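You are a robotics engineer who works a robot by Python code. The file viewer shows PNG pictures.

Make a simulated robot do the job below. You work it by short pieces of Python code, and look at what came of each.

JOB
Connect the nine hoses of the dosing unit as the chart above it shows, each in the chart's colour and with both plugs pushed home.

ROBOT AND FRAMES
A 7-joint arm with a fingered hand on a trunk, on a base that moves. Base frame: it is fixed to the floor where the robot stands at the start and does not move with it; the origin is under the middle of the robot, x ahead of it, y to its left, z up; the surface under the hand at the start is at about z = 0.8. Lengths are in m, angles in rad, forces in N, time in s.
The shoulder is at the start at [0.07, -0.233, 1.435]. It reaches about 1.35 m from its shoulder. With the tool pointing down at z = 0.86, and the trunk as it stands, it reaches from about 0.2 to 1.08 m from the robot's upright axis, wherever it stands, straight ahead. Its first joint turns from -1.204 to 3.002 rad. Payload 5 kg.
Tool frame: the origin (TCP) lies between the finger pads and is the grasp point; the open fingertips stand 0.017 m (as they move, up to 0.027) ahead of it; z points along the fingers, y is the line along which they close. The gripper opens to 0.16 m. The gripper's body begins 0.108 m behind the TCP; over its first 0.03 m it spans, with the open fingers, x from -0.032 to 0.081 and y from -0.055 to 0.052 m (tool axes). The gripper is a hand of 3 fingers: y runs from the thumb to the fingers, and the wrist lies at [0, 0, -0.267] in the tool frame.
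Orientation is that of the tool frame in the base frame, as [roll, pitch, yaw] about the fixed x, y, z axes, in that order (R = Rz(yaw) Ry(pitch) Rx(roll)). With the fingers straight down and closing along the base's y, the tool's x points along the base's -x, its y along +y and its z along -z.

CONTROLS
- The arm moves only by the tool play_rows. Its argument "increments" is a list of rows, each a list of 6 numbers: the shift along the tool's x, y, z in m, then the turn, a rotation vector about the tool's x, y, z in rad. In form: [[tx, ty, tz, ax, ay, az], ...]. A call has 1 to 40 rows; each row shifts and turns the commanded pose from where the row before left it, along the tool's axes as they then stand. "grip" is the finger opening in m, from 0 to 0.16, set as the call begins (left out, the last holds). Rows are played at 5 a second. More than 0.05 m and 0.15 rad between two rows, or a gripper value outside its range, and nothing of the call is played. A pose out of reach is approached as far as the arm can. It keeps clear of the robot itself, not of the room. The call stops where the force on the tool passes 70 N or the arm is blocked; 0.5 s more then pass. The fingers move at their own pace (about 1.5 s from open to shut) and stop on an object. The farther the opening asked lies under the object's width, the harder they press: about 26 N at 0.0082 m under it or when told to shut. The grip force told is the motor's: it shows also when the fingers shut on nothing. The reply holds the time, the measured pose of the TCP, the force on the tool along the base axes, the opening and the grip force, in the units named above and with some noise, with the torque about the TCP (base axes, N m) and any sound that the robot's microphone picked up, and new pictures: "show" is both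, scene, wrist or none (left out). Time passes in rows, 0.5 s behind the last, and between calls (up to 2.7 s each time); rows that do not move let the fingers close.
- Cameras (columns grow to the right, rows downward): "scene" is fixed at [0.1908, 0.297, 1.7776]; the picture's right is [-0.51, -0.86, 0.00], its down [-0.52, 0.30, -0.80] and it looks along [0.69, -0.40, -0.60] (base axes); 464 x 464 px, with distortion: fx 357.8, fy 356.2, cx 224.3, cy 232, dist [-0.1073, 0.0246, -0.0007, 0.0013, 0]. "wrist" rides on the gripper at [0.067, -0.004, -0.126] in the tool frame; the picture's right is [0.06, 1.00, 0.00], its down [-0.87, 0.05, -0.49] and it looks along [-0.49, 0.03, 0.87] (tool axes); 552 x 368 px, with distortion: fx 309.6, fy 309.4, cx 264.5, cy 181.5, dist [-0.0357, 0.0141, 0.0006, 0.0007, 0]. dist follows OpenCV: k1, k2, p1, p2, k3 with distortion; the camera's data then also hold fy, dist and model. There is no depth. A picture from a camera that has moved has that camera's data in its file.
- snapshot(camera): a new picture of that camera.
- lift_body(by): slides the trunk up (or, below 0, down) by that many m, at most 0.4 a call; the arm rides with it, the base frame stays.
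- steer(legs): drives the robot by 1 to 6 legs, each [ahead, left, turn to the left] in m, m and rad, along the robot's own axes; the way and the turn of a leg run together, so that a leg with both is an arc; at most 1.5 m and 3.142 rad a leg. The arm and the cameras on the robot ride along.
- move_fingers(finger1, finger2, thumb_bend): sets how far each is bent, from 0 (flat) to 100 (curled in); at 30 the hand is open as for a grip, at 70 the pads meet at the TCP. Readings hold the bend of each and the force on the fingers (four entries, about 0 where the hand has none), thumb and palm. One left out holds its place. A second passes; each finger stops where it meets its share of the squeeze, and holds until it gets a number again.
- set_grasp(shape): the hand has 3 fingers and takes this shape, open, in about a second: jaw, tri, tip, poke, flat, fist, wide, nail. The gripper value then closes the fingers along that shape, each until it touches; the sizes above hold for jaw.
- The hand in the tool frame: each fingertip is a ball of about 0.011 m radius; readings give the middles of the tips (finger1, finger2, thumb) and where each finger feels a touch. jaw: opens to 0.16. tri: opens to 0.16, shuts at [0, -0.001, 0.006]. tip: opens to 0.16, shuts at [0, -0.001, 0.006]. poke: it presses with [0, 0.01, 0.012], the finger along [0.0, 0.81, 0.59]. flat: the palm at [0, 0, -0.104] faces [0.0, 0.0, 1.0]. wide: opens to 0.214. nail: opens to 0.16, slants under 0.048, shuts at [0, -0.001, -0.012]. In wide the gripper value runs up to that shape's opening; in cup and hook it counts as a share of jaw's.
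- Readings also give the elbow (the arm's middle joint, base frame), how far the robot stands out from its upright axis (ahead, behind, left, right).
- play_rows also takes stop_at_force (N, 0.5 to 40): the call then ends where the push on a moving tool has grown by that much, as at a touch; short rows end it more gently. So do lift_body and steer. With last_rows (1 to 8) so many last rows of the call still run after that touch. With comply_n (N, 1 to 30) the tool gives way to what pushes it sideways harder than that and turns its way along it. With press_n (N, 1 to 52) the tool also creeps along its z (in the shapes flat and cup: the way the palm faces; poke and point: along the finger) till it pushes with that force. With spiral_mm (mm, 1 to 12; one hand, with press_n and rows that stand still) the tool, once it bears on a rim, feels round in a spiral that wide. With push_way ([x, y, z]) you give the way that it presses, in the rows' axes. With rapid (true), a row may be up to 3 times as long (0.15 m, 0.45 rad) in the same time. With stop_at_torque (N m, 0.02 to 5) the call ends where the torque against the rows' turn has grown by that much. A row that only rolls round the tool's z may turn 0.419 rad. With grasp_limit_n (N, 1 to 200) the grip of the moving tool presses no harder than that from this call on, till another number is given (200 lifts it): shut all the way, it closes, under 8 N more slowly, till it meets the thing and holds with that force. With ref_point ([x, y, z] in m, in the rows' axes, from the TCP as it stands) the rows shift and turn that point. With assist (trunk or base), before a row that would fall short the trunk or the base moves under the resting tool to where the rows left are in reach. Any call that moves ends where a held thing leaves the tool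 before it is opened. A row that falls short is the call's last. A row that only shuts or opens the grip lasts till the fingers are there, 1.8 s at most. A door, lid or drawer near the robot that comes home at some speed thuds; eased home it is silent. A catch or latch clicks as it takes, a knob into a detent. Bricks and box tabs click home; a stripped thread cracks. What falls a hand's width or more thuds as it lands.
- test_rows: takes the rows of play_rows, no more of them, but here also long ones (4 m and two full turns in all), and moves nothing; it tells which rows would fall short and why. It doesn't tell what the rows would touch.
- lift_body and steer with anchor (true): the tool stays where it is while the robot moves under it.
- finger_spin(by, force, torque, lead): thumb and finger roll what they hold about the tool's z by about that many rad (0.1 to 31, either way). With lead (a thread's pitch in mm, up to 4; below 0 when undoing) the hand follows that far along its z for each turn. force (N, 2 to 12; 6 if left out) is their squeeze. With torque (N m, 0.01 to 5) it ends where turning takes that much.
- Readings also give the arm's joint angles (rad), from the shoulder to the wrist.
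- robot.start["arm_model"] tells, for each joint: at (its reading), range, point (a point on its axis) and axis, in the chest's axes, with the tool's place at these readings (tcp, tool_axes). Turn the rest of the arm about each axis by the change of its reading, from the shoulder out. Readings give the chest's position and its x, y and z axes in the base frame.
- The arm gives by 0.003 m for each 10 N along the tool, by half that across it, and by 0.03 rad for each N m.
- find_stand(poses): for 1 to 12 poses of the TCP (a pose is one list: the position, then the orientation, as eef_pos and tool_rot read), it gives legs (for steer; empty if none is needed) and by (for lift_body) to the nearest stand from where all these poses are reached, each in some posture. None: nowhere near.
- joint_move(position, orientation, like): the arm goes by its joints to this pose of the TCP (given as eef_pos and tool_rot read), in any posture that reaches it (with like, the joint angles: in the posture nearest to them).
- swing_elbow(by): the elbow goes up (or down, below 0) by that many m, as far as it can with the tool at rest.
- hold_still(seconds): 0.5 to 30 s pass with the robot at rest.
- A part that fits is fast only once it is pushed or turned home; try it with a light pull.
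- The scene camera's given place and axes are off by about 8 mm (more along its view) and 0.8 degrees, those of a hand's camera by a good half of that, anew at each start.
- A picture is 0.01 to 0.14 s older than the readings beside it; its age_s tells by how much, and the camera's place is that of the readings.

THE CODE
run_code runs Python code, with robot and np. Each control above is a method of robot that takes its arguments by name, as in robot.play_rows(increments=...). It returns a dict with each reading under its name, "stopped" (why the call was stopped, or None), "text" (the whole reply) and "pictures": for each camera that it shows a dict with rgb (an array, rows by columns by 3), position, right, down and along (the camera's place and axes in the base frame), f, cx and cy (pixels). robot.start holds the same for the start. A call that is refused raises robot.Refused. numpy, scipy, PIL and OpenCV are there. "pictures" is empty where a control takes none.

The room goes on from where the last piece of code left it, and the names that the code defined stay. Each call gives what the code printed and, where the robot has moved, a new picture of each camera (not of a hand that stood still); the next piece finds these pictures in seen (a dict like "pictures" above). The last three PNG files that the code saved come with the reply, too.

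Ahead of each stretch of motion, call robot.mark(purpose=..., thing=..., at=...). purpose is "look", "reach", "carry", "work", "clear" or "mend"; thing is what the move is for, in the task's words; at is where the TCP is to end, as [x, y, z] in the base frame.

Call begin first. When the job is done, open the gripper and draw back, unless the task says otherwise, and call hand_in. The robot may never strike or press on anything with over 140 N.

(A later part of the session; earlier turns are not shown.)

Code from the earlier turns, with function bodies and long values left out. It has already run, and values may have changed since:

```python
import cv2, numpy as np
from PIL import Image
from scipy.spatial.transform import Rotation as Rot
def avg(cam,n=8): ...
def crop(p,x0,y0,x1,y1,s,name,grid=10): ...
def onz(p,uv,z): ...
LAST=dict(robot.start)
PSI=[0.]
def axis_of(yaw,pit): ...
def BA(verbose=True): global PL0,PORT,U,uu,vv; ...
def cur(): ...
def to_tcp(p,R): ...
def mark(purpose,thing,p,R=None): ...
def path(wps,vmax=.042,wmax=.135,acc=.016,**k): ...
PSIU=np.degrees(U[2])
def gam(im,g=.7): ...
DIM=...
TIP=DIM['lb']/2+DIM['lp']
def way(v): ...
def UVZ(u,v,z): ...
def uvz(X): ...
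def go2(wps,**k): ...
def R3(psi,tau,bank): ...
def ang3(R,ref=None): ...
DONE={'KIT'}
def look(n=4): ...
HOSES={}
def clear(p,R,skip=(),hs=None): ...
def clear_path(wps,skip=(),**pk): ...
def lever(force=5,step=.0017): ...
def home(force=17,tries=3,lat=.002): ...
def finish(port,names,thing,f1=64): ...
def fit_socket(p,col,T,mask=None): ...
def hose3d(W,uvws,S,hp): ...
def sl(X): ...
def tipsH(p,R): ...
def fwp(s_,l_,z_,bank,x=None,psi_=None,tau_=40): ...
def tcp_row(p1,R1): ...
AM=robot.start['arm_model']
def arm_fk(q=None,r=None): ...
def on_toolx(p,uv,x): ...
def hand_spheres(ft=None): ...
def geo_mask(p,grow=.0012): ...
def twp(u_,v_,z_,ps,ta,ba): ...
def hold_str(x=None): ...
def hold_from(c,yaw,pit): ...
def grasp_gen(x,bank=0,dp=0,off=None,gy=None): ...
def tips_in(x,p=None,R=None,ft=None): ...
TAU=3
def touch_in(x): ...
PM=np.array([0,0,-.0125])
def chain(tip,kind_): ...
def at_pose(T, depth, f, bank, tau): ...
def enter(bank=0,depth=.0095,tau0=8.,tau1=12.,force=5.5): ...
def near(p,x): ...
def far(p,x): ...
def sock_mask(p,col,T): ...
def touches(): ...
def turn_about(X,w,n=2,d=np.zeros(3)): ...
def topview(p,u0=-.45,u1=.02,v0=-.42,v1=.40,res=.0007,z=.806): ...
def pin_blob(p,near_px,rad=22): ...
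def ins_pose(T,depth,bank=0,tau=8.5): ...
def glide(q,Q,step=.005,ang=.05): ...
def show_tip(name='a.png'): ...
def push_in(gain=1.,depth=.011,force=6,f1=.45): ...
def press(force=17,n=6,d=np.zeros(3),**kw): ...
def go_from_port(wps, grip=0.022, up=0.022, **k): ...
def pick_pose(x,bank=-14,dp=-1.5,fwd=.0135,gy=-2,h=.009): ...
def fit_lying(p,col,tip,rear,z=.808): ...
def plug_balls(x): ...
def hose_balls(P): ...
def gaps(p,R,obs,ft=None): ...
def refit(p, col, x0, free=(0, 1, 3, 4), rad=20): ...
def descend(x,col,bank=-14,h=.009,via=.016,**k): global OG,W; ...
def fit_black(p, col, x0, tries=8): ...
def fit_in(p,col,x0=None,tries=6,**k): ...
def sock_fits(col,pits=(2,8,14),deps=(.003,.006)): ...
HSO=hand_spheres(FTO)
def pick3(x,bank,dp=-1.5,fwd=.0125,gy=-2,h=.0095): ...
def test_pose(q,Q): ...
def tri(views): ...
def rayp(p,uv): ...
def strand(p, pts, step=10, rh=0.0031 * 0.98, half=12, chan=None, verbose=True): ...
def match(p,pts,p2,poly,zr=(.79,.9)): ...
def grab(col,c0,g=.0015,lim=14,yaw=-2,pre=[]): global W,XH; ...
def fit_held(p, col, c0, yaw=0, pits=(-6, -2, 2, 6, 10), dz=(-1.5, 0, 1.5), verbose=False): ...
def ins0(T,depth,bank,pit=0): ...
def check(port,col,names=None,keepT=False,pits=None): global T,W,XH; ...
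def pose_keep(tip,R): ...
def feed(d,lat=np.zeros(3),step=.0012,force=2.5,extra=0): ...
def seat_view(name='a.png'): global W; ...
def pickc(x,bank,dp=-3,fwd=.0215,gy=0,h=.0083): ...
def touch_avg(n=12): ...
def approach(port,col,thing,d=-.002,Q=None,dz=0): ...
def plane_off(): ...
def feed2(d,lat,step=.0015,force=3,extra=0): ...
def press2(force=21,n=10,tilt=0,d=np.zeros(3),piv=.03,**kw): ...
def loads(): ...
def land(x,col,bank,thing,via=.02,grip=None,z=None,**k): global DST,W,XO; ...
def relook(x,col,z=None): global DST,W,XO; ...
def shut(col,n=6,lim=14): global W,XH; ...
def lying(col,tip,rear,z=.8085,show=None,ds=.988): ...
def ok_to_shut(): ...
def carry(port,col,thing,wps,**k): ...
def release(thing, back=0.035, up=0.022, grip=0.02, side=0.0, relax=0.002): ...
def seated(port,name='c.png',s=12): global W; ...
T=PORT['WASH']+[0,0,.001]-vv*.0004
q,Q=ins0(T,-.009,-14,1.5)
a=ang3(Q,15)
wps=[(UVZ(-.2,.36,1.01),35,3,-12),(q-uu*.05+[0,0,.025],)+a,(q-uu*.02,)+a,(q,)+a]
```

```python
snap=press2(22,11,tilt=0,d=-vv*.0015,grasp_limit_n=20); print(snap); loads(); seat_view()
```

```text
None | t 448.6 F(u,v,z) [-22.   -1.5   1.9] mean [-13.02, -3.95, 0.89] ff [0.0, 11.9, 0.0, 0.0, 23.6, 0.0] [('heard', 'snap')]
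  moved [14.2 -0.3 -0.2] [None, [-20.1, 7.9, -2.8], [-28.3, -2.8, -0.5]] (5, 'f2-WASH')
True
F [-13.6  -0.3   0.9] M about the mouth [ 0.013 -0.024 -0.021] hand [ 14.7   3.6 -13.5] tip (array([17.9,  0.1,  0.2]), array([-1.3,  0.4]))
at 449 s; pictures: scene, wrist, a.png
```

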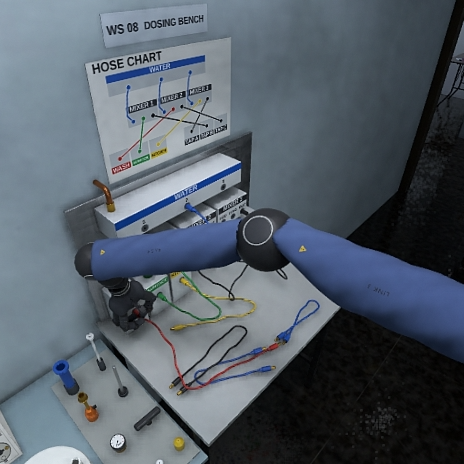

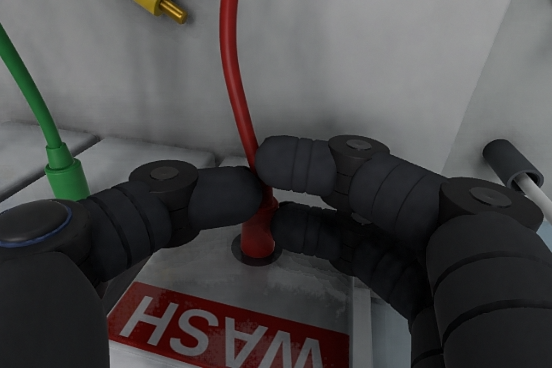

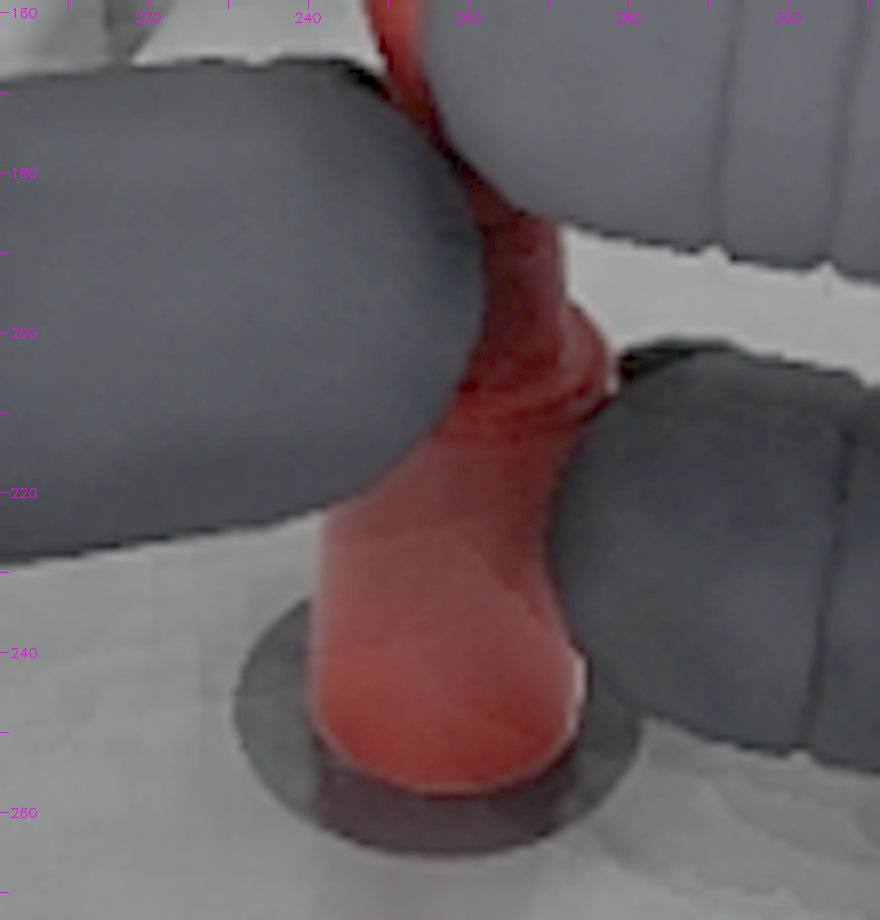

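```python
DONE.add('WASH'); r=release('red hose plug in WASH'); W=look(4); WW=W; Image.fromarray(gam(W['rgb'],.6)).resize((1104,736),Image.BICUBIC).save('a.png')
S=avg('scene',8); Image.fromarray(gam(topview(S),.8)).save('b.png'); Image.fromarray(gam(crop(S,150,285,310,415,7,None),.7)).save('c.png')
```

```text
None | t 450.0 F(u,v,z) [-0.6 -0.4 -0.1] mean None ff [0.1, 0.1, 0.1, 0.0, 0.1, 0.0] []
at 450 s; pictures: scene, wrist, a.png, b.png, c.png
```

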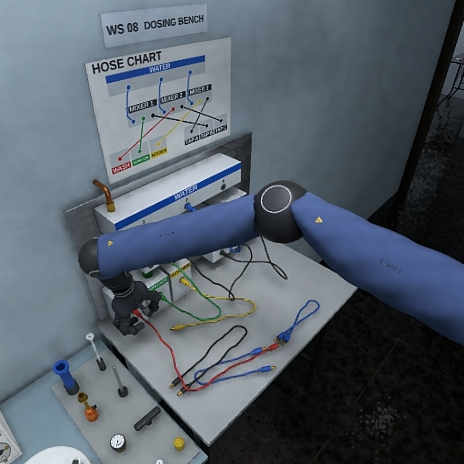

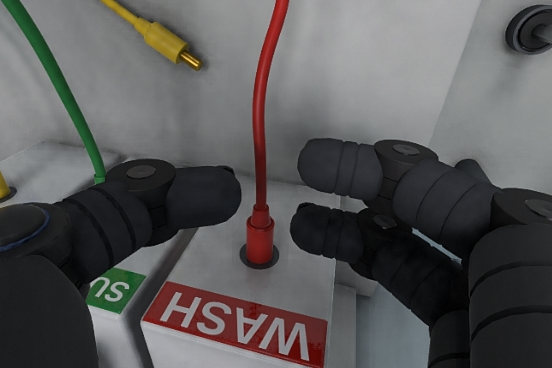

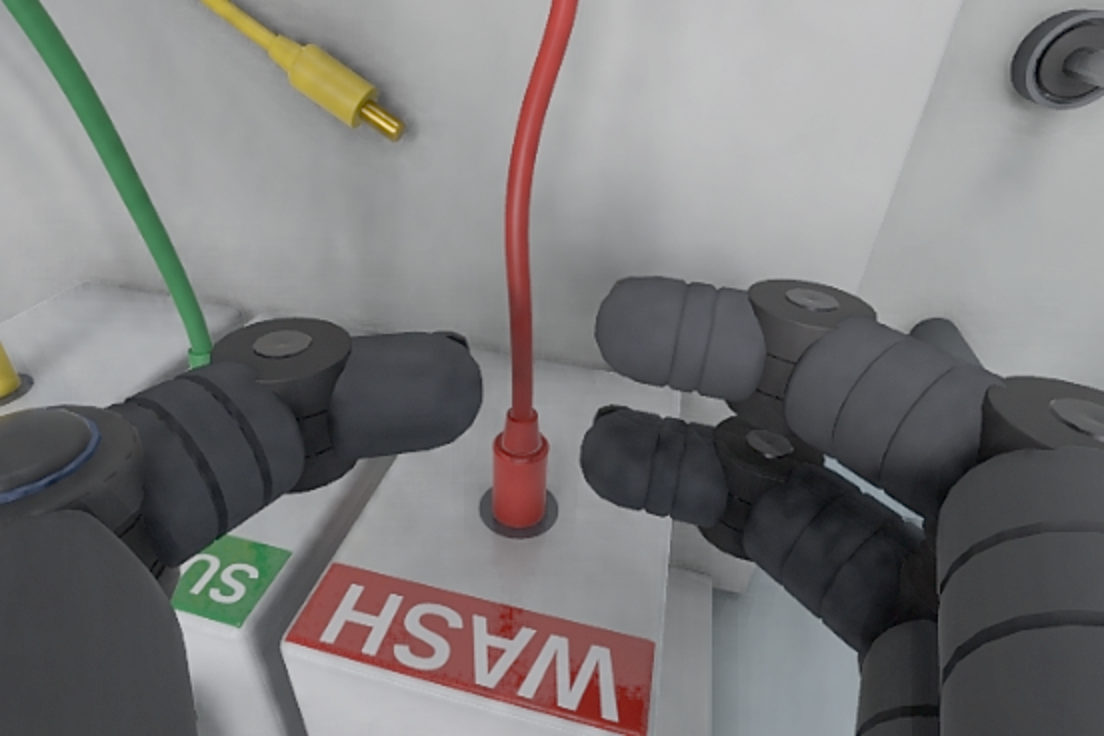

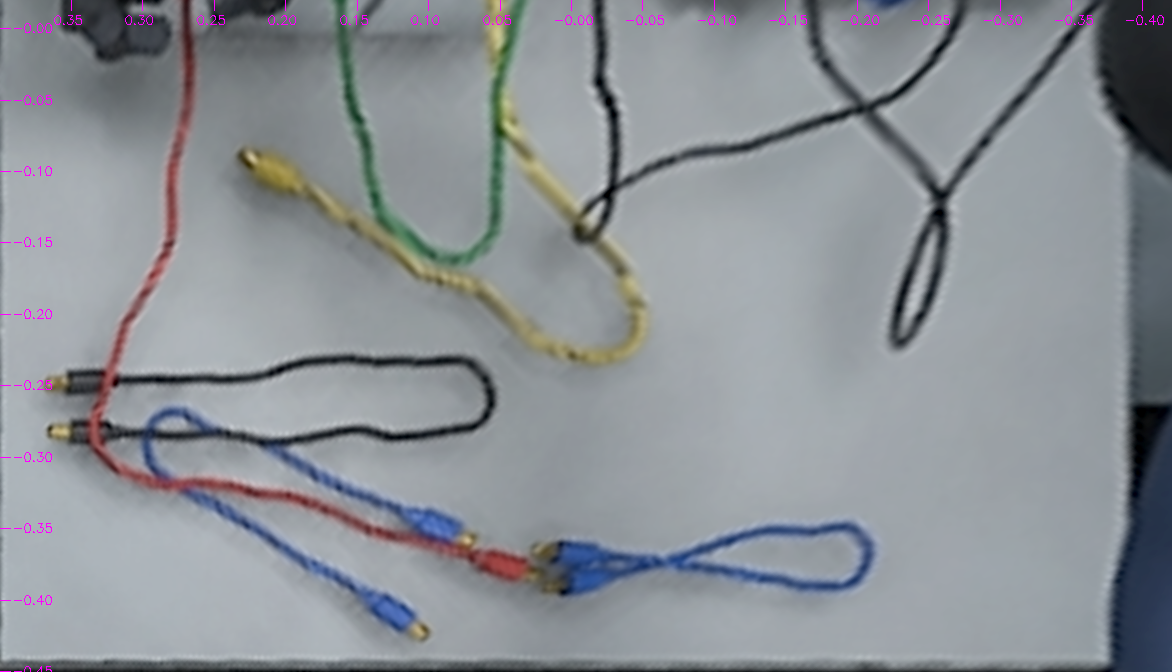

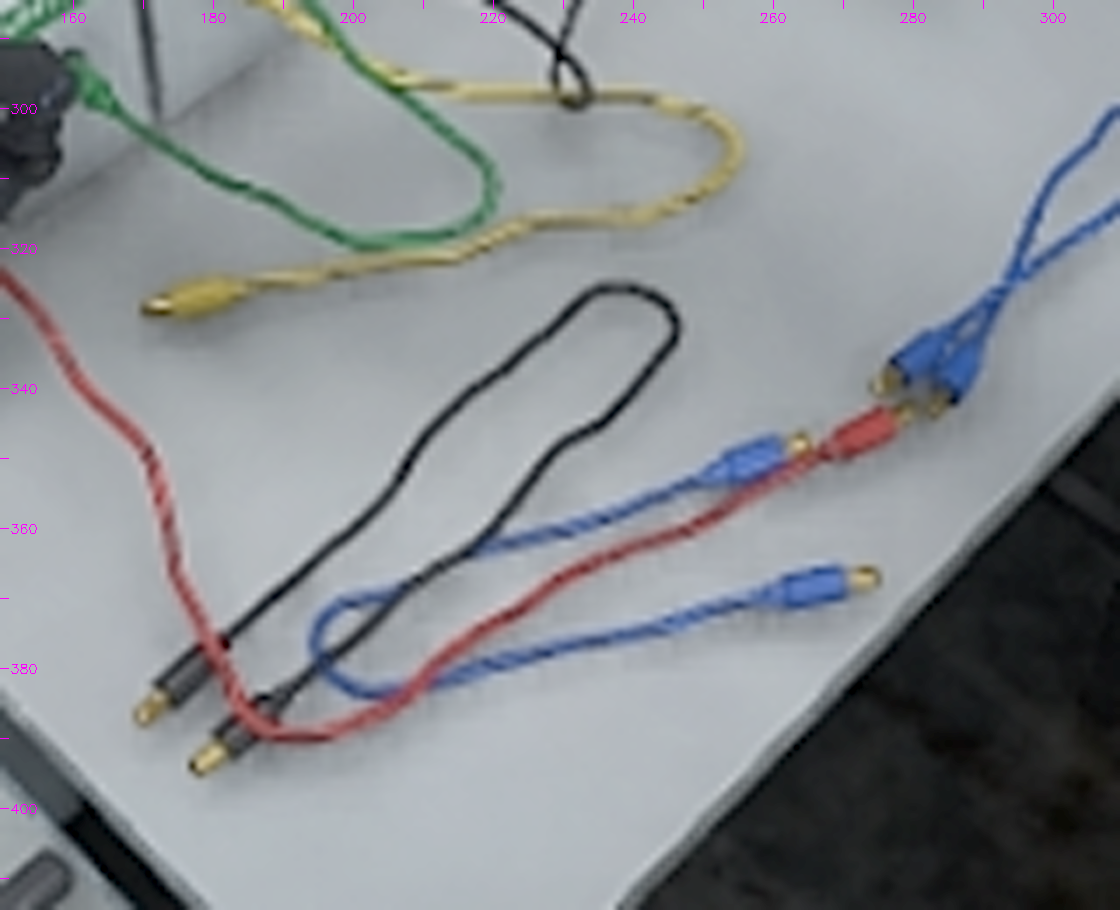

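```python
import inspect
S=avg('scene',8)
Image.fromarray(gam(topview(S),.7)).save('b.png')
crop(S,0,60,464,400,2.5,'c.png',grid=20)
print(uvz(cur()[0]),ang3(cur()[1],PSI[0]),HOSES, LAST['joint angles'])
print(PM,TAU,TIP,DIM)
```

```text
[-0.0669  0.3097  0.9173] (np.float64(14.742786637548038), np.float64(3.9503861141185124), np.float64(-13.63908694358028)) {'blue': [(-0.04, 0.05, 1.027), (-0.09, 0.05, 1.04), (-0.17, 0.05, 1.11), (-0.22, 0.045, 1.13), (-0.23, 0.045, 1.1), (-0.17, 0.05, 1.1), (-0.105, 0.048, 1.127), (-0.065, 0.05, 1.16), (-0.04, 0.05, 1.169)], 'yel': [(0, 0.1, 0.885), (-0.05, 0.097, 0.883), (-0.1, 0.06, 0.855), (-0.15, 0.01, 0.83), (-0.2, -0.03, 0.81)], 'K2': [(-0.037, 0.11, 1.027), (-0.075, 0.1, 1.0), (-0.11, 0.07, 0.92), (-0.14, 0.02, 0.84), (-0.1, -0.07, 0.83), (-0.07, -0.17, 0.86), (-0.037, -0.2, 0.886)], 'grn': [(-0.037, 0.16, 1.027), (-0.09, 0.155, 1.0), (-0.16, 0.145, 0.95), (-0.21, 0.14, 0.89), (-0.19, 0.16, 0.85), (-0.12, 0.185, 0.86), (-0.037, 0.2, 0.885)], 'K1': [(-0.037, -0.1, 0.888), (-0.08, -0.11, 0.875), (-0.12, -0.17, 0.865), (-0.16, -0.24, 0.875), (-0.21, -0.24, 0.885), (-0.16, -0.23, 0.9), (-0.09, -0.21, 0.99), (-0.037, -0.21, 1.027)]} [1.674, -0.218, -2.15, 0.932, -1.283, 0.227, 0.904]
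[ 0.      0.     -0.0125] 3 0.02885 {'rb': 0.0079, 'lb': 0.0263, 'rc0': 0.0054, 'rc1': 0.00425, 'lc': 0.0104, 'rp': 0.00385, 'lp': 0.0157, 'rh': 0.0031, 'ch': 0.001}
at 450 s; pictures: b.png, c.png
```

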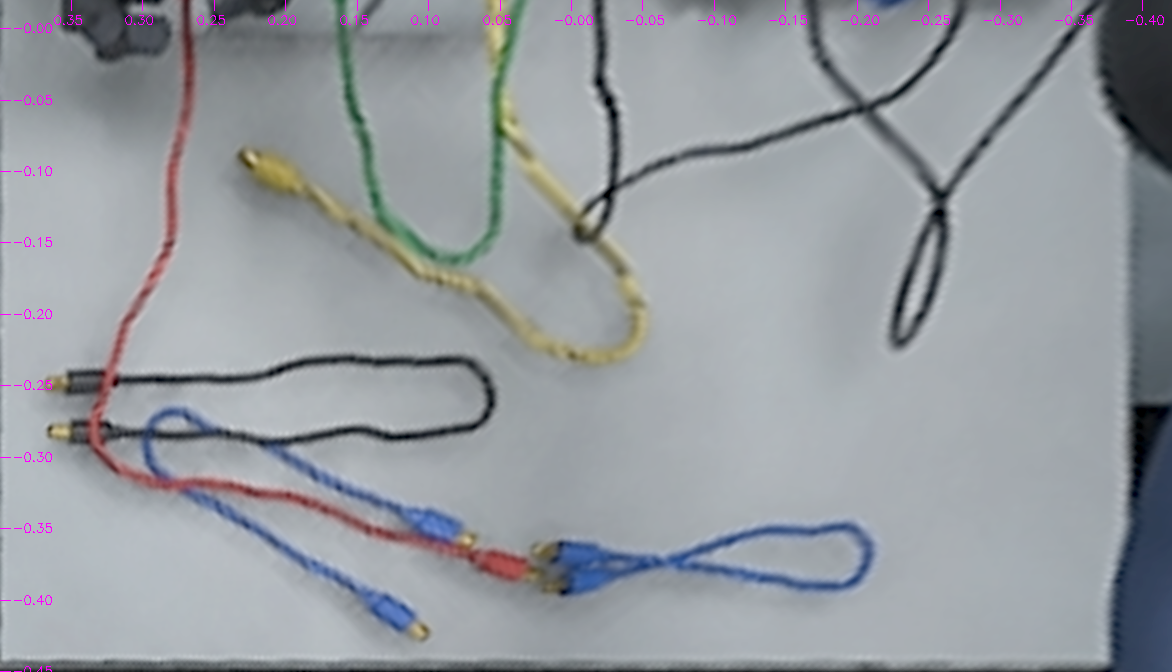

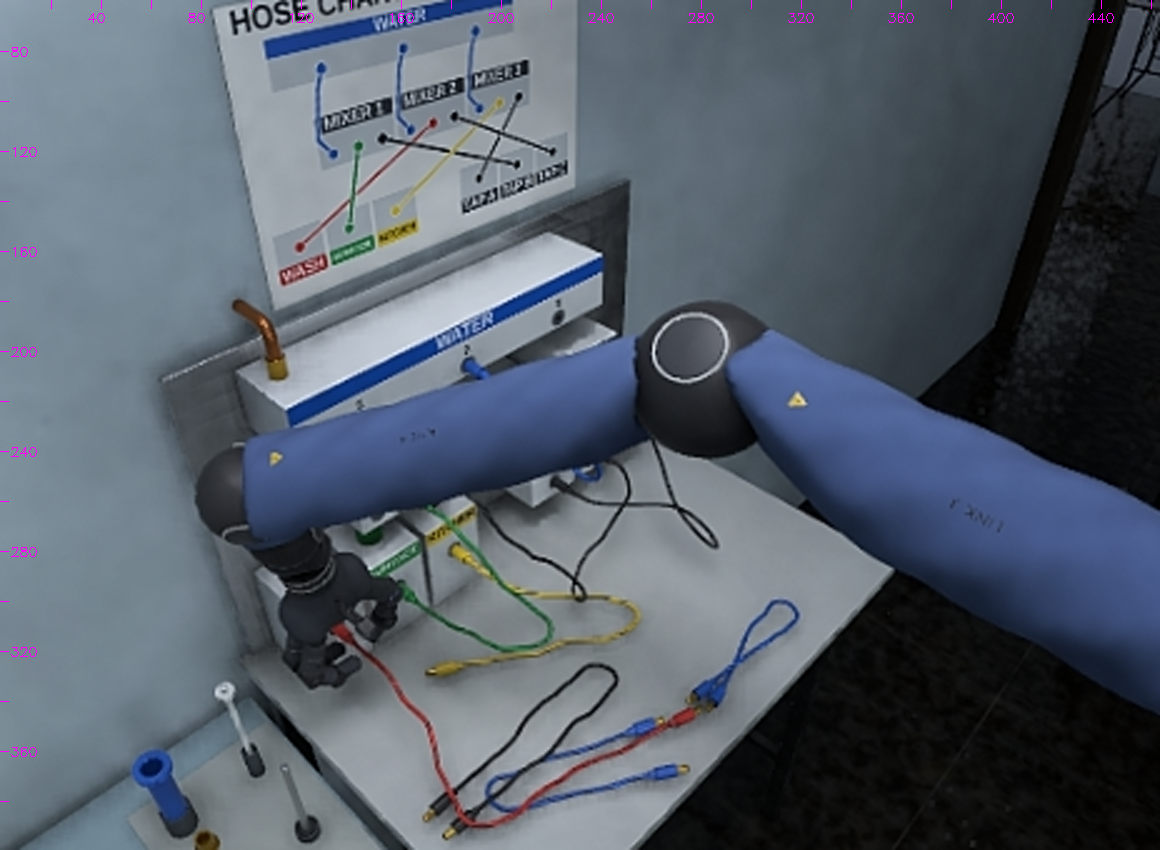

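```python
HOSES['red']=[(-.037,.3,.885),(-.09,.3,.87),(-.16,.295,.83),(-.25,.325,.818)]
xR=np.r_[UVZ(-.374,.048,.808),np.radians(PSIU-103),-.04]
HS=HSO
G,Rg=pickc(xR,0,dp=-1.5,h=.0072); a=ang3(Rg,PSI[0]); print(uvz(G),a)
wps=[(UVZ(-.16,.30,.96),12,3,-8),(UVZ(-.31,.22,.95),-30,2,-3),(G+[0,0,.055],a[0]+10,a[1],0)]
print(clear_path(wps)); rows,poses=path(wps); print(robot.test_rows(increments=rows)['text'])
```

```text
[-0.3686  0.0685  0.8161] (np.float64(-87.27194117950066), np.float64(-0.7918311805232928), np.float64(0.0))
(17, {'table': (60, 'th', 16), 'unit': (49, 'f2-WASH', 0), 'plugs': (32, 'f2-WASH', 0), 'blue': (93, 'wrist', 13), 'yel': (149, 'f2', 16), 'K2': (135, 'th', 1), 'grn': (71, 'f2', 11), 'K1': (264, 'f2', 16), 'red': (34, 'f2', 0)})
every row is in reach
fingertips at the last pose, as now bent (base frame): [[0.707, -0.135, 0.872], [0.713, -0.164, 0.871], [0.668, -0.159, 0.873]]
at 450 s; pictures: scene, wrist
```

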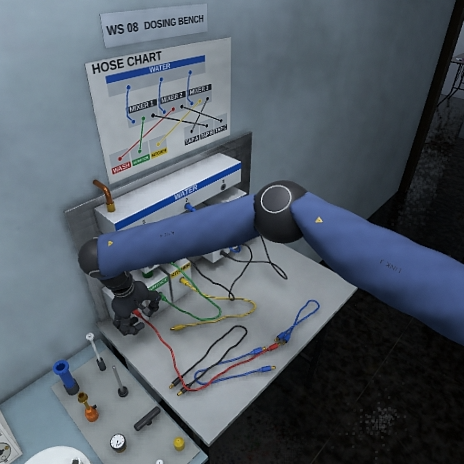

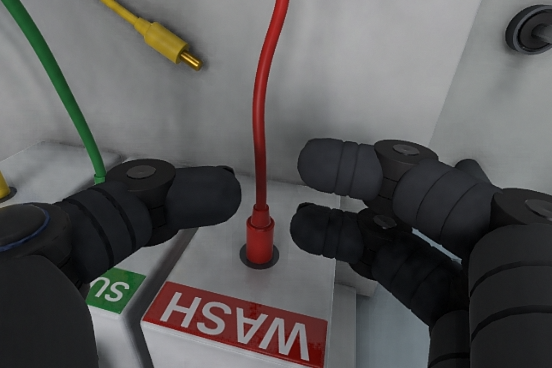

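```python
mark('reach','red hose plug for Mixer 2 C',G,Rg)
r=go2(wps,settle=1)
W=look(4); crop(W,120,40,430,330,3.5,'a.png')
```

```text
18 rows; err mm [-1.5  1.   2.1] ang [-77.6  -0.7  -0.1] | None t 453.8 F [0.2, -0.3, -0.9] ff [0.0, 0.1, 0.0, 0.0, 0.0, 0.1]
at 454 s; pictures: scene, wrist, a.png
```

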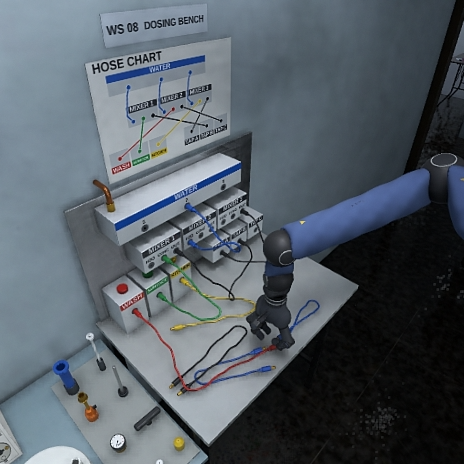

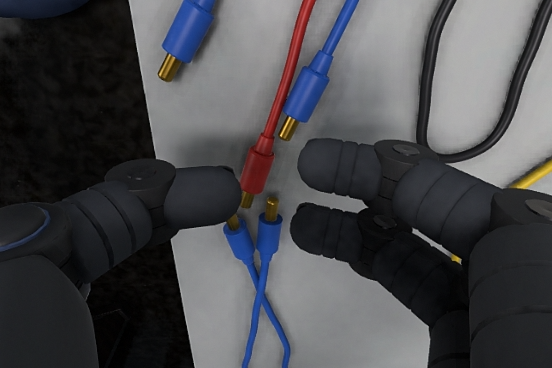

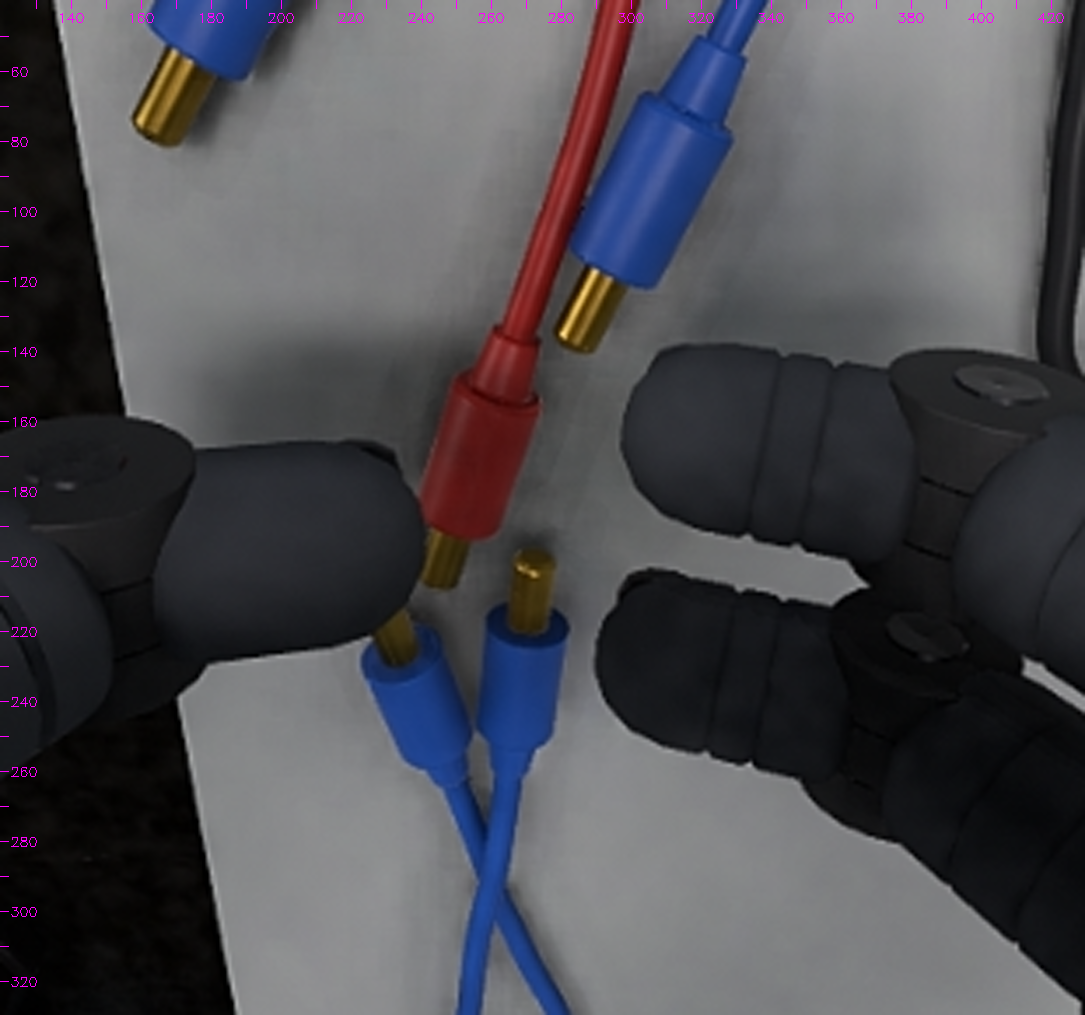

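```python
XR=lying('R',(246,205),(268,137))
XB3i=lying('B',(285,137),(327,53))
XB1i=lying('B',(272,200),(265,260))
print(uvz(onz(W,[(166,77)],.808)),uvz(onz(W,[(197,10)],.808)), uvz(onz(W,[(232,213)],.808)),uvz(onz(W,[(249,262)],.808)))
a=axis_of(XR[3],0); l=np.cross([0,0,1.],a); FR=np.stack([a,l,[0,0,1.]],1)
loc=lambda X:((np.array(X)-XR[:3])@FR*1000).round(1)
for nm,x in(('B3i',XB3i),('B1i',XB1i)):
    ax=axis_of(*x[3:5]); print(nm,'tip',loc(x[:3]+ax*TIP),'front',loc(x[:3]+ax*.013),'rear',loc(x[:3]-ax*.013),'collar',loc(x[:3]-ax*.0236))
for px in[(270,128),(282,95),(291,60),(298,30),(308,3)]: print('red hose',loc(onz(W,[px],.805)))
for px in[(333,45),(342,25),(351,3)]: print('blue hose',loc(onz(W,[px],.804)))
for px in[(423,100),(424,140),(450,158),(490,140),(432,40)]: print('black hose',loc(onz(W,[px],.803)))
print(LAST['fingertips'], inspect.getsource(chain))
```

```text
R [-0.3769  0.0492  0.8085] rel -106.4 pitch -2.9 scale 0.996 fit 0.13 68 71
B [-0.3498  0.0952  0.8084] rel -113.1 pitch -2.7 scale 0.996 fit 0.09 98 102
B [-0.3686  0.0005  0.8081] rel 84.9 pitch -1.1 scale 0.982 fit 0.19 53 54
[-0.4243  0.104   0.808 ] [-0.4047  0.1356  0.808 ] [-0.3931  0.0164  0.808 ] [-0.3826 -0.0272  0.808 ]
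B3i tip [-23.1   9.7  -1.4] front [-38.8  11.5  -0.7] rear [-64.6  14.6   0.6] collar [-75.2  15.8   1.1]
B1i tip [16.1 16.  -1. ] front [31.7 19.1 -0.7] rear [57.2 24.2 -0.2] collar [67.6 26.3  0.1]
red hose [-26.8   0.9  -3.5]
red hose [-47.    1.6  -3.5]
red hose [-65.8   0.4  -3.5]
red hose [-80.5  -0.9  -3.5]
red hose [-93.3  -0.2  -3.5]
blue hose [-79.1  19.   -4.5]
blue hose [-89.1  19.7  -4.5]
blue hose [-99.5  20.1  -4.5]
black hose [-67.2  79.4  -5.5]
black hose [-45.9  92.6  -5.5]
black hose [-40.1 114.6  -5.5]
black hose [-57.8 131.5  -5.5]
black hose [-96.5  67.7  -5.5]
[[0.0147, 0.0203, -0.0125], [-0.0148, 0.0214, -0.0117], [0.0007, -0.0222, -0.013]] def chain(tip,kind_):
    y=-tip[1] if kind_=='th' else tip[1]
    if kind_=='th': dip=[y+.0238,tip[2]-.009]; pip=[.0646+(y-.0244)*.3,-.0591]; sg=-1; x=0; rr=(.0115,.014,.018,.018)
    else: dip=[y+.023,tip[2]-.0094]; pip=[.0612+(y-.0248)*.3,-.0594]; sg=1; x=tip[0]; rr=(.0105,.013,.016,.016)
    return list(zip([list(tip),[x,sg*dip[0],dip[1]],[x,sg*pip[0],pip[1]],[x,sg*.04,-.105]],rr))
at 454 s; pictures: none, as the robot has not moved
```

```python
XB3o=np.r_[UVZ(-.409,.1285,.808),np.radians(PSIU-121.8),0]; XB1o=np.r_[UVZ(-.3865,-.011,.808),np.radians(PSIU+103.5),0]
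obs={'red':plug_balls(XR),'B3i':plug_balls(XB3i),'B3o':plug_balls(XB3o),'B1i':plug_balls(XB1i),'B1o':plug_balls(XB1o)}
def diag(x,yaw=-24.2,h=.005,al=-.002,bank=0,tau=0):
    a=axis_of(x[3],0); R=R3(np.degrees(x[3])+yaw,tau,bank); f=axis_of(x[3]+np.radians(yaw),0)
    return x[:3]+a*al-f*.0075+R[:,1]*.0006+[0,0,h],R
G,Rg=diag(XR); print(uvz(G),ang3(Rg,PSI[0]),tips_in(XR,G,Rg)); print(gaps(G,Rg,obs))
for dz in(.005,.01,.02): print(gaps(G+[0,0,dz],Rg,obs))
ftc=[[.0147,.011,-.012],[-.0148,.0165,-.012],[.0007,-.017,-.0125]]; print(gaps(G,Rg,obs,ftc))
a=ang3(Rg,PSI[0]); wps=[(G+[0,0,.022],)+a,(G,)+a]; rows,poses=path(wps,vmax=.018,acc=.008,blend=.01); print(len(rows),robot.test_rows(increments=rows)['text'])
for p,R in poses: print(uvz(p),np.round(ang3(R,PSI[0])),gaps(p,R,obs))
```

```text
[-0.371   0.0565  0.8135] (np.float64(-114.85796111689008), np.float64(0.0), np.float64(0.0)) {'rear': [-13.9, 28.2, 4.3], 'front': [13.4, 17.1, 4.9], 'thumb': [-18.6, -16.3, 4.6]}
{'red': (np.float64(-0.1), 'f2'), 'B3i': (np.float64(8.8), 'f1'), 'B3o': (np.float64(12.5), 'th'), 'B1i': (np.float64(-6.3), 'f2'), 'B1o': (np.float64(19.2), 'f2'), 'table': (np.float64(2.2), 'f2')}
{'red': (np.float64(1.7), 'f2'), 'B3i': (np.float64(10.7), 'f1'), 'B3o': (np.float64(15.2), 'th'), 'B1i': (np.float64(-2.5), 'f2'), 'B1o': (np.float64(20.2), 'f2'), 'table': (np.float64(7.2), 'f2')}
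{'red': (np.float64(4.5), 'f2'), 'B3i': (np.float64(13.3), 'f1'), 'B3o': (np.float64(18.5), 'th'), 'B1i': (np.float64(1.9), 'f2'), 'B1o': (np.float64(21.9), 'f2'), 'table': (np.float64(12.2), 'f2')}
{'red': (np.float64(11.8), 'f2'), 'B3i': (np.float64(20.1), 'f1'), 'B3o': (np.float64(25.9), 'th'), 'B1i': (np.float64(11.5), 'f2'), 'B1o': (np.float64(27.0), 'f2'), 'table': (np.float64(22.2), 'f2')}
{'red': (np.float64(-4.8), 'th'), 'B3i': (np.float64(0.2), 'f1'), 'B3o': (np.float64(16.6), 'th'), 'B1i': (np.float64(-5.2), 'f2'), 'B1o': (np.float64(18.2), 'f2'), 'table': (np.float64(2.0), 'th')}
9 would fall short: row 6, 7 (row 6: joint 5, 7 at its end (1 is at the shoulder); short by 0.003 m and 0.07 rad; another posture of the arm reaches the last pose; with assist the robot looks for a place from which the rows are in reach)
fingertips at the last pose, as now bent (base frame): [[0.717, -0.162, 0.812], [0.705, -0.19, 0.812], [0.672, -0.158, 0.813]]
[-0.3699  0.0692  0.8711] [-80.  -1.  -0.] {'red': (np.float64(47.1), 'th'), 'B3i': (np.float64(44.9), 'f1'), 'B3o': (np.float64(62.0), 'th'), 'B1i': (np.float64(55.7), 'f2'), 'B1o': (np.float64(70.3), 'f2'), 'table': (np.float64(59.6), 'f2')}
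[-0.37    0.0673  0.866 ] [-85.  -1.  -0.] {'red': (np.float64(42.3), 'th'), 'B3i': (np.float64(40.5), 'f1'), 'B3o': (np.float64(56.8), 'th'), 'B1i': (np.float64(49.4), 'f2'), 'B1o': (np.float64(64.2), 'f2'), 'table': (np.float64(54.5), 'f2')}
[-0.3702  0.0649  0.8593] [-91.  -0.  -0.] {'red': (np.float64(36.0), 'th'), 'B3i': (np.float64(35.1), 'f1'), 'B3o': (np.float64(49.9), 'th'), 'B1i': (np.float64(41.2), 'f2'), 'B1o': (np.float64(56.1), 'f2'), 'table': (np.float64(47.8), 'f2')}
[-0.3705  0.0625  0.8525] [-98.  -0.  -0.] {'red': (np.float64(29.6), 'th'), 'B3i': (np.float64(30.6), 'f1'), 'B3o': (np.float64(43.0), 'th'), 'B1i': (np.float64(33.1), 'f2'), 'B1o': (np.float64(48.0), 'f2'), 'table': (np.float64(41.1), 'f2')}
[-0.3707  0.0601  0.8458] [-105.   -0.   -0.] {'red': (np.float64(23.3), 'th'), 'B3i': (np.float64(27.3), 'f1'), 'B3o': (np.float64(36.4), 'th'), 'B1i': (np.float64(25.2), 'f2'), 'B1o': (np.float64(40.1), 'f2'), 'table': (np.float64(34.4), 'f2')}
[-0.3709  0.0577  0.8376] [-111.   -0.   -0.] {'red': (np.float64(15.5), 'f2'), 'B3i': (np.float64(22.2), 'f1'), 'B3o': (np.float64(29.2), 'th'), 'B1i': (np.float64(16.0), 'f2'), 'B1o': (np.float64(31.4), 'f2'), 'table': (np.float64(26.3), 'f2')}
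[-0.371   0.0565  0.8248] [-115.    0.    0.] {'red': (np.float64(5.4), 'f2'), 'B3i': (np.float64(14.1), 'f1'), 'B3o': (np.float64(19.4), 'th'), 'B1i': (np.float64(3.2), 'f2'), 'B1o': (np.float64(22.5), 'f2'), 'table': (np.float64(13.5), 'f2')}
[-0.371   0.0565  0.8166] [-115.    0.    0.] {'red': (np.float64(0.9), 'f2'), 'B3i': (np.float64(9.9), 'f1'), 'B3o': (np.float64(14.1), 'th'), 'B1i': (np.float64(-4.1), 'f2'), 'B1o': (np.float64(19.8), 'f2'), 'table': (np.float64(5.3), 'f2')}
[-0.371   0.0565  0.8135] [-115.    0.    0.] {'red': (np.float64(-0.1), 'f2'), 'B3i': (np.float64(8.8), 'f1'), 'B3o': (np.float64(12.5), 'th'), 'B1i': (np.float64(-6.3), 'f2'), 'B1o': (np.float64(19.2), 'f2'), 'table': (np.float64(2.2), 'f2')}
at 454 s; pictures: scene, wrist
```

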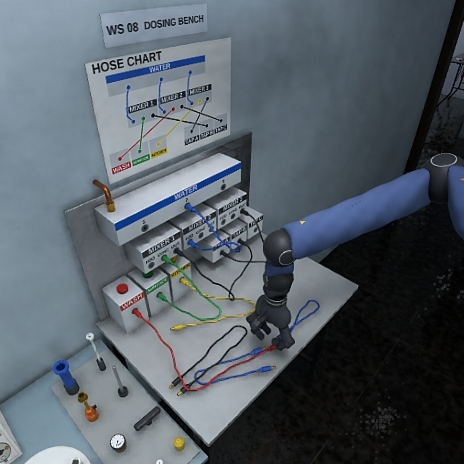

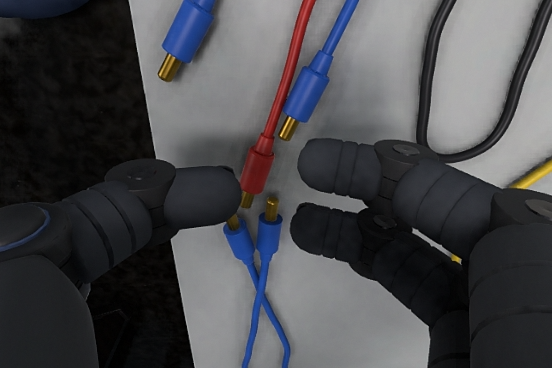

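```python
print(LAST['joint angles'],AM['range'])
def diag(x,yaw=-24.2,h=.005,al=-.002,bank=0,tau=0,lat=0):
    a=axis_of(x[3],0); R=R3(np.degrees(x[3])+yaw,tau,bank); f=axis_of(x[3]+np.radians(yaw),0)
    return x[:3]+a*al+f*.0075+R[:,1]*(.0006+lat)+[0,0,h],R
ftc=[[.0147,.0165,-.012],[-.0148,.011,-.012],[.0007,-.017,-.0125]]
fto=[[.0147,.0205,-.0125],[-.0148,.0214,-.0117],[.0007,-.0222,-.013]]
for yaw in(-18,-21,-24):
  for al in(-.004,-.007):
    for tau in(0,4):
        G,Rg=diag(XR,yaw,al=al,tau=tau,h=.006); a=ang3(Rg,PSI[0]); wps=[(G+[0,0,.022],)+a,(G,)+a]; rows,poses=path(wps,vmax=.018,acc=.008,blend=.01)
        print(yaw,al,tau,tips_in(XR,G,Rg),{k:float(v[0]) for k,v in gaps(G,Rg,obs,fto).items()},robot.test_rows(increments=rows)['text'][:120])
```

```text
[1.635, 0.607, -1.991, 1.906, -1.183, -0.07, 2.627] [[-1.15192, 2.96706], [-0.40143, 2.56563], [-2.56563, 2.56563], [0.03491, 2.51327], [-1.46608, 1.46608], [-2.00713, 2.00713], [-3.00197, 3.00197]]
-18 -0.004 0 {'rear': [-4.7, 22.1, 5.8], 'front': [23.7, 14.0, 6.4], 'thumb': [-4.5, -22.6, 6.3]} {'red': 1.1, 'B3i': 12.3, 'B3o': 20.6, 'B1i': -7.0, 'B1o': 10.1, 'table': 3.2} every row is in reach
fingertips at the last pose, as now bent (base frame): [[0.711, -0.172, 0.813], [0.702, -0.2, 0.81
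-18 -0.004 4 {'rear': [-4.6, 22.1, 4.7], 'front': [23.7, 14.0, 7.4], 'thumb': [-4.6, -22.6, 6.2]} {'red': 1.5, 'B3i': 12.0, 'B3o': 20.2, 'B1i': -6.2, 'B1o': 10.4, 'table': 2.9} would fall short: row 6 (row 6: joint 5, 7 at its end (1 is at the shoulder); short by 0.01 m and 0.052 rad; another pos
-18 -0.007 0 {'rear': [-7.7, 22.1, 5.6], 'front': [20.7, 14.0, 6.3], 'thumb': [-7.5, -22.6, 6.1]} {'red': 1.1, 'B3i': 9.8, 'B3o': 18.2, 'B1i': -7.6, 'B1o': 12.1, 'table': 3.2} every row is in reach
fingertips at the last pose, as now bent (base frame): [[0.711, -0.169, 0.813], [0.702, -0.197, 0.
-18 -0.007 4 {'rear': [-7.6, 22.1, 4.6], 'front': [20.7, 14.0, 7.3], 'thumb': [-7.6, -22.6, 6.1]} {'red': 1.5, 'B3i': 9.5, 'B3o': 17.7, 'B1i': -6.7, 'B1o': 12.3, 'table': 2.9} would fall short: row 6 (row 6: joint 5, 7 at its end (1 is at the shoulder); short by 0.011 m and 0.052 rad; another po
-21 -0.004 0 {'rear': [-3.5, 22.1, 5.8], 'front': [24.4, 12.5, 6.5], 'thumb': [-5.7, -22.6, 6.2]} {'red': -0.3, 'B3i': 13.3, 'B3o': 18.8, 'B1i': -6.6, 'B1o': 8.6, 'table': 3.2} would fall short: row 6 (row 6: joint 5, 7 at its end (1 is at the shoulder); short by 0.01 m and 0.07 rad; another post
-21 -0.004 4 {'rear': [-3.4, 22.1, 4.8], 'front': [24.4, 12.5, 7.5], 'thumb': [-5.7, -22.6, 6.2]} {'red': 0.2, 'B3i': 13.0, 'B3o': 18.4, 'B1i': -5.6, 'B1o': 8.9, 'table': 2.9} would fall short: row 6 (row 6: joint 5, 7 at its end (1 is at the shoulder); short by 0.011 m and 0.07 rad; another pos
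-21 -0.007 0 {'rear': [-6.5, 22.1, 5.7], 'front': [21.4, 12.5, 6.3], 'thumb': [-8.7, -22.6, 6.1]} {'red': -0.2, 'B3i': 10.7, 'B3o': 16.5, 'B1i': -6.8, 'B1o': 10.5, 'table': 3.2} would fall short: row 6 (row 6: joint 5, 7 at its end (1 is at the shoulder); short by 0.011 m and 0.07 rad; another pos
-21 -0.007 4 {'rear': [-6.4, 22.1, 4.7], 'front': [21.4, 12.5, 7.3], 'thumb': [-8.7, -22.6, 6.0]} {'red': 0.3, 'B3i': 10.5, 'B3o': 16.1, 'B1i': -5.9, 'B1o': 10.8, 'table': 2.9} would fall short: row 6 (row 6: joint 5, 7 at its end (1 is at the shoulder); short by 0.011 m and 0.07 rad; another pos
-24 -0.004 0 {'rear': [-2.4, 22.0, 5.9], 'front': [25.0, 11.0, 6.5], 'thumb': [-6.9, -22.5, 6.2]} {'red': -1.6, 'B3i': 14.3, 'B3o': 17.2, 'B1i': -7.5, 'B1o': 7.1, 'table': 3.2} would fall short: row 6, 7 (row 6: joint 5, 7 at its end (1 is at the shoulder); short by 0.004 m and 0.07 rad; another 
-24 -0.004 4 {'rear': [-2.3, 22.0, 4.9], 'front': [25.0, 11.0, 7.5], 'thumb': [-6.9, -22.5, 6.1]} {'red': -1.1, 'B3i': 14.0, 'B3o': 16.8, 'B1i': -6.5, 'B1o': 7.4, 'table': 2.9} would fall short: row 6, 7 (row 6: joint 5, 7 at its end (1 is at the shoulder); short by 0.007 m and 0.105 rad; another
-24 -0.007 0 {'rear': [-5.4, 22.0, 5.7], 'front': [22.0, 11.0, 6.3], 'thumb': [-9.9, -22.5, 6.0]} {'red': -1.3, 'B3i': 11.7, 'B3o': 14.9, 'B1i': -6.5, 'B1o': 9.1, 'table': 3.2} would fall short: row 6, 7 (row 6: joint 5, 7 at its end (1 is at the shoulder); short by 0.004 m and 0.07 rad; another 
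-24 -0.007 4 {'rear': [-5.3, 22.0, 4.7], 'front': [22.0, 11.0, 7.4], 'thumb': [-9.9, -22.5, 6.0]} {'red': -0.8, 'B3i': 11.4, 'B3o': 14.6, 'B1i': -5.4, 'B1o': 9.3, 'table': 2.9} would fall short: row 6, 7 (row 6: joint 5, 7 at its end (1 is at the shoulder); short by 0.007 m and 0.105 rad; another
at 454 s; pictures: scene, wrist
```

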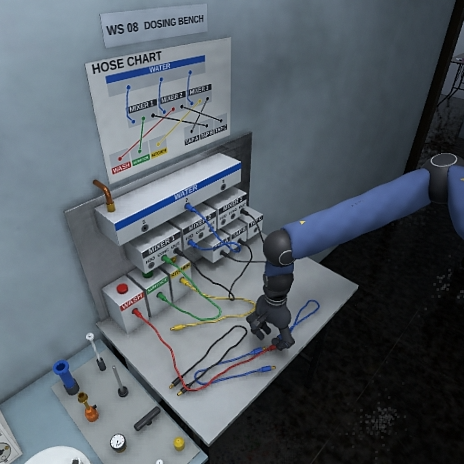

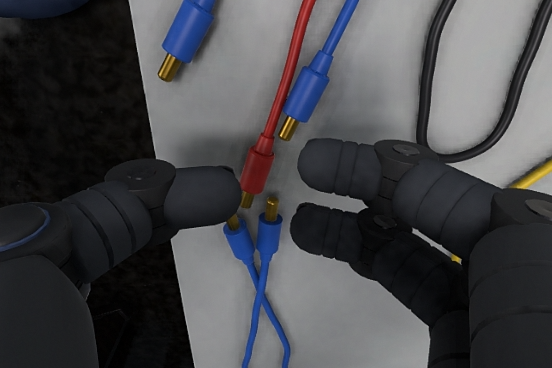

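```python
ftc=np.array([[.0147,.011,-.012],[-.0148,.0165,-.012],[.0007,-.017,-.0125]]); fto=LAST['fingertips']
def diag(x,th=22,yaw=24.8,h=.0045,al=-.002):
    a=axis_of(x[3],0); l=np.cross([0,0,1.],a); R=Rot.from_rotvec(l*np.radians(th)).as_matrix()@R3(np.degrees(x[3])+yaw,0,0)
    pt,Rt=to_tcp(np.zeros(3),R); m=pt+Rt@(ftc[1]+ftc[2])/2
    return x[:3]+a*al+[0,0,h]-m,R
for th in(18,22,25):
    G,Rg=diag(XR,th); a=ang3(Rg,PSI[0]); wps=[(G+[0,0,.022],)+a,(G,)+a]; rows,poses=path(wps,vmax=.018,acc=.008,blend=.01)
    print(th,np.round(a,1),tips_in(XR,G,Rg),tips_in(XR,G,Rg,ftc)); print('  ',{k:(float(v[0]),v[1]) for k,v in gaps(G,Rg,obs,fto).items()},{k:float(v[0]) for k,v in gaps(G,Rg,obs,ftc).items()},robot.test_rows(increments=rows)['text'][:120],clear(G,Rg))
```

```text
Traceback (most recent call last):
  File "code266", line 8, in <module>
    print(th,np.round(a,1),tips_in(XR,G,Rg),tips_in(XR,G,Rg,ftc)); print('  ',{k:(float(v[0]),v[1]) for k,v in gaps(G,Rg,obs,fto).items()},{k:float(v[0]) for k,v in gaps(G,Rg,obs,ftc).items()},robot.test_rows(increments=rows)['text'][:120],clear(G,Rg))
                                            ~~~~~~~^^^^^^^^^^^^^
  File "code100", line 14, in tips_in
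    return {k:((pt+Rt@np.array(t)-x[:3])@F*1000).round(1).tolist() for k,t in zip(('rear','front','thumb'),ft or LAST['fingertips'])}
                                                                                                           ^^^^^^^^^^^^^^^^^^^^^^^^
ValueError: The truth value of an array with more than one element is ambiguous. Use a.any() or a.all()
at 454 s; pictures: none, as the robot has not moved
```

```python
for th in(18,22,25):
    G,Rg=diag(XR,th); a=ang3(Rg,PSI[0]); wps=[(G+[0,0,.022],)+a,(G,)+a]; rows,poses=path(wps,vmax=.018,acc=.008,blend=.01)
    print(th,np.round(a,1),tips_in(XR,G,Rg),tips_in(XR,G,Rg,ftc.tolist())); print('  ',{k:(float(v[0]),v[1]) for k,v in gaps(G,Rg,obs,fto).items()},{k:float(v[0]) for k,v in gaps(G,Rg,obs,ftc.tolist()).items()},robot.test_rows(increments=rows)['text'][:60],clear(G,Rg))
```

```text
18 [-66.9 -16.4   7.4] {'rear': [-29.5, 9.5, 12.0], 'front': [-4.3, 22.9, 4.4], 'thumb': [0.1, -23.2, 4.6]} {'rear': [-25.9, 1.1, 10.5], 'front': [-2.3, 18.5, 4.1], 'thumb': [-2.2, -18.5, 4.6]}
   {'red': (2.3, 'f1'), 'B3i': (0.5, 'f1'), 'B3o': (39.9, 'th'), 'B1i': (11.0, 'f2'), 'B1o': (27.0, 'th'), 'table': (1.5, 'th')} {'red': -3.3, 'B3i': 1.5, 'B3o': 40.1, 'B1i': 8.2, 'B1o': 26.2, 'table': 1.7} every row is in reach
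fingertips at the last pose, as now be {'table': (1, 'th'), 'unit': (304, 'f2-KIT'), 'plugs': (258, 'f1-KIT'), 'blue': (139, 'wrist'), 'yel': (128, 'f2'), 'K2': (163, 'f2'), 'grn': (119, 'f1'), 'K1': (262, 'f2'), 'red': (249, 'f1')}
22 [-67.5 -20.1   9. ] {'rear': [-29.0, 9.5, 13.9], 'front': [-4.3, 22.9, 4.5], 'thumb': [0.1, -23.2, 4.4]} {'rear': [-25.4, 1.1, 12.2], 'front': [-2.3, 18.5, 4.2], 'thumb': [-2.2, -18.5, 4.6]}
   {'red': (3.6, 'f1'), 'B3i': (2.2, 'f1'), 'B3o': (40.0, 'th'), 'B1i': (11.0, 'f2'), 'B1o': (26.9, 'th'), 'table': (1.3, 'th')} {'red': -1.7, 'B3i': 3.0, 'B3o': 40.2, 'B1i': 8.3, 'B1o': 26.0, 'table': 1.7} every row is in reach
fingertips at the last pose, as now be {'table': (1, 'th'), 'unit': (305, 'f2-KIT'), 'plugs': (259, 'f1-KIT'), 'blue': (152, 'wrist'), 'yel': (128, 'f2'), 'K2': (164, 'f2'), 'grn': (122, 'f1'), 'K1': (261, 'f2'), 'red': (251, 'f1')}
25 [-67.9 -22.9  10.2] {'rear': [-28.4, 9.5, 15.3], 'front': [-4.3, 22.9, 4.7], 'thumb': [0.1, -23.2, 4.3]} {'rear': [-25.0, 1.1, 13.4], 'front': [-2.3, 18.5, 4.2], 'thumb': [-2.1, -18.5, 4.6]}
   {'red': (4.2, 'th'), 'B3i': (3.6, 'f1'), 'B3o': (40.0, 'th'), 'B1i': (11.0, 'f2'), 'B1o': (26.8, 'th'), 'table': (1.2, 'th')} {'red': -0.6, 'B3i': 4.0, 'B3o': 40.3, 'B1i': 8.3, 'B1o': 25.8, 'table': 1.7} every row is in reach
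fingertips at the last pose, as now be {'table': (1, 'th'), 'unit': (306, 'f2-KIT'), 'plugs': (261, 'f1-KIT'), 'blue': (161, 'wrist'), 'yel': (127, 'f2'), 'K2': (164, 'f2'), 'grn': (124, 'f1'), 'K1': (260, 'f2'), 'red': (252, 'f1')}
at 454 s; pictures: scene, wrist
```

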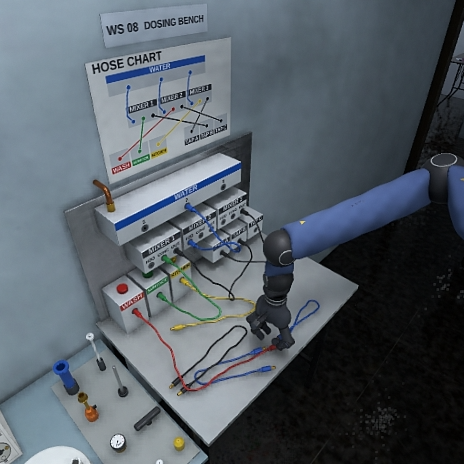

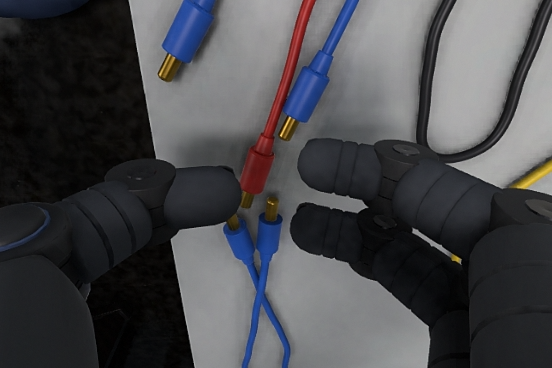

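```python
G,Rg=diag(XR,26,al=-.0035,h=.0052); a=ang3(Rg,PSI[0]); mark('reach','red hose plug for Mixer 2 C',G,Rg)
r=go2([(G+[0,0,.024],)+a,(G,)+a],vmax=.024,acc=.009,blend=.012,settle=1)
W=look(3); print(tips_in(XR),{k:(float(v[0]),v[1]) for k,v in gaps(*cur(),obs).items()}); crop(W,170,90,370,280,5,'a.png')
```

```text
9 rows; err mm [0.2 0.1 0.5] ang [-68.  -24.   10.2] | None t 456.5 F [0.9, -0.1, 0.2] ff [0.0, 0.0, 0.0, 0.0, 0.1, 0.0] 
{'rear': [-30.0, 9.8, 16.7], 'front': [-6.1, 23.1, 5.6], 'thumb': [-1.6, -23.0, 5.5]} {'red': (4.2, 'th'), 'B3i': (5.2, 'f1'), 'B3o': (38.9, 'th'), 'B1i': (12.9, 'f2'), 'B1o': (28.2, 'th'), 'table': (2.5, 'th')}
at 457 s; pictures: scene, wrist, a.png
```

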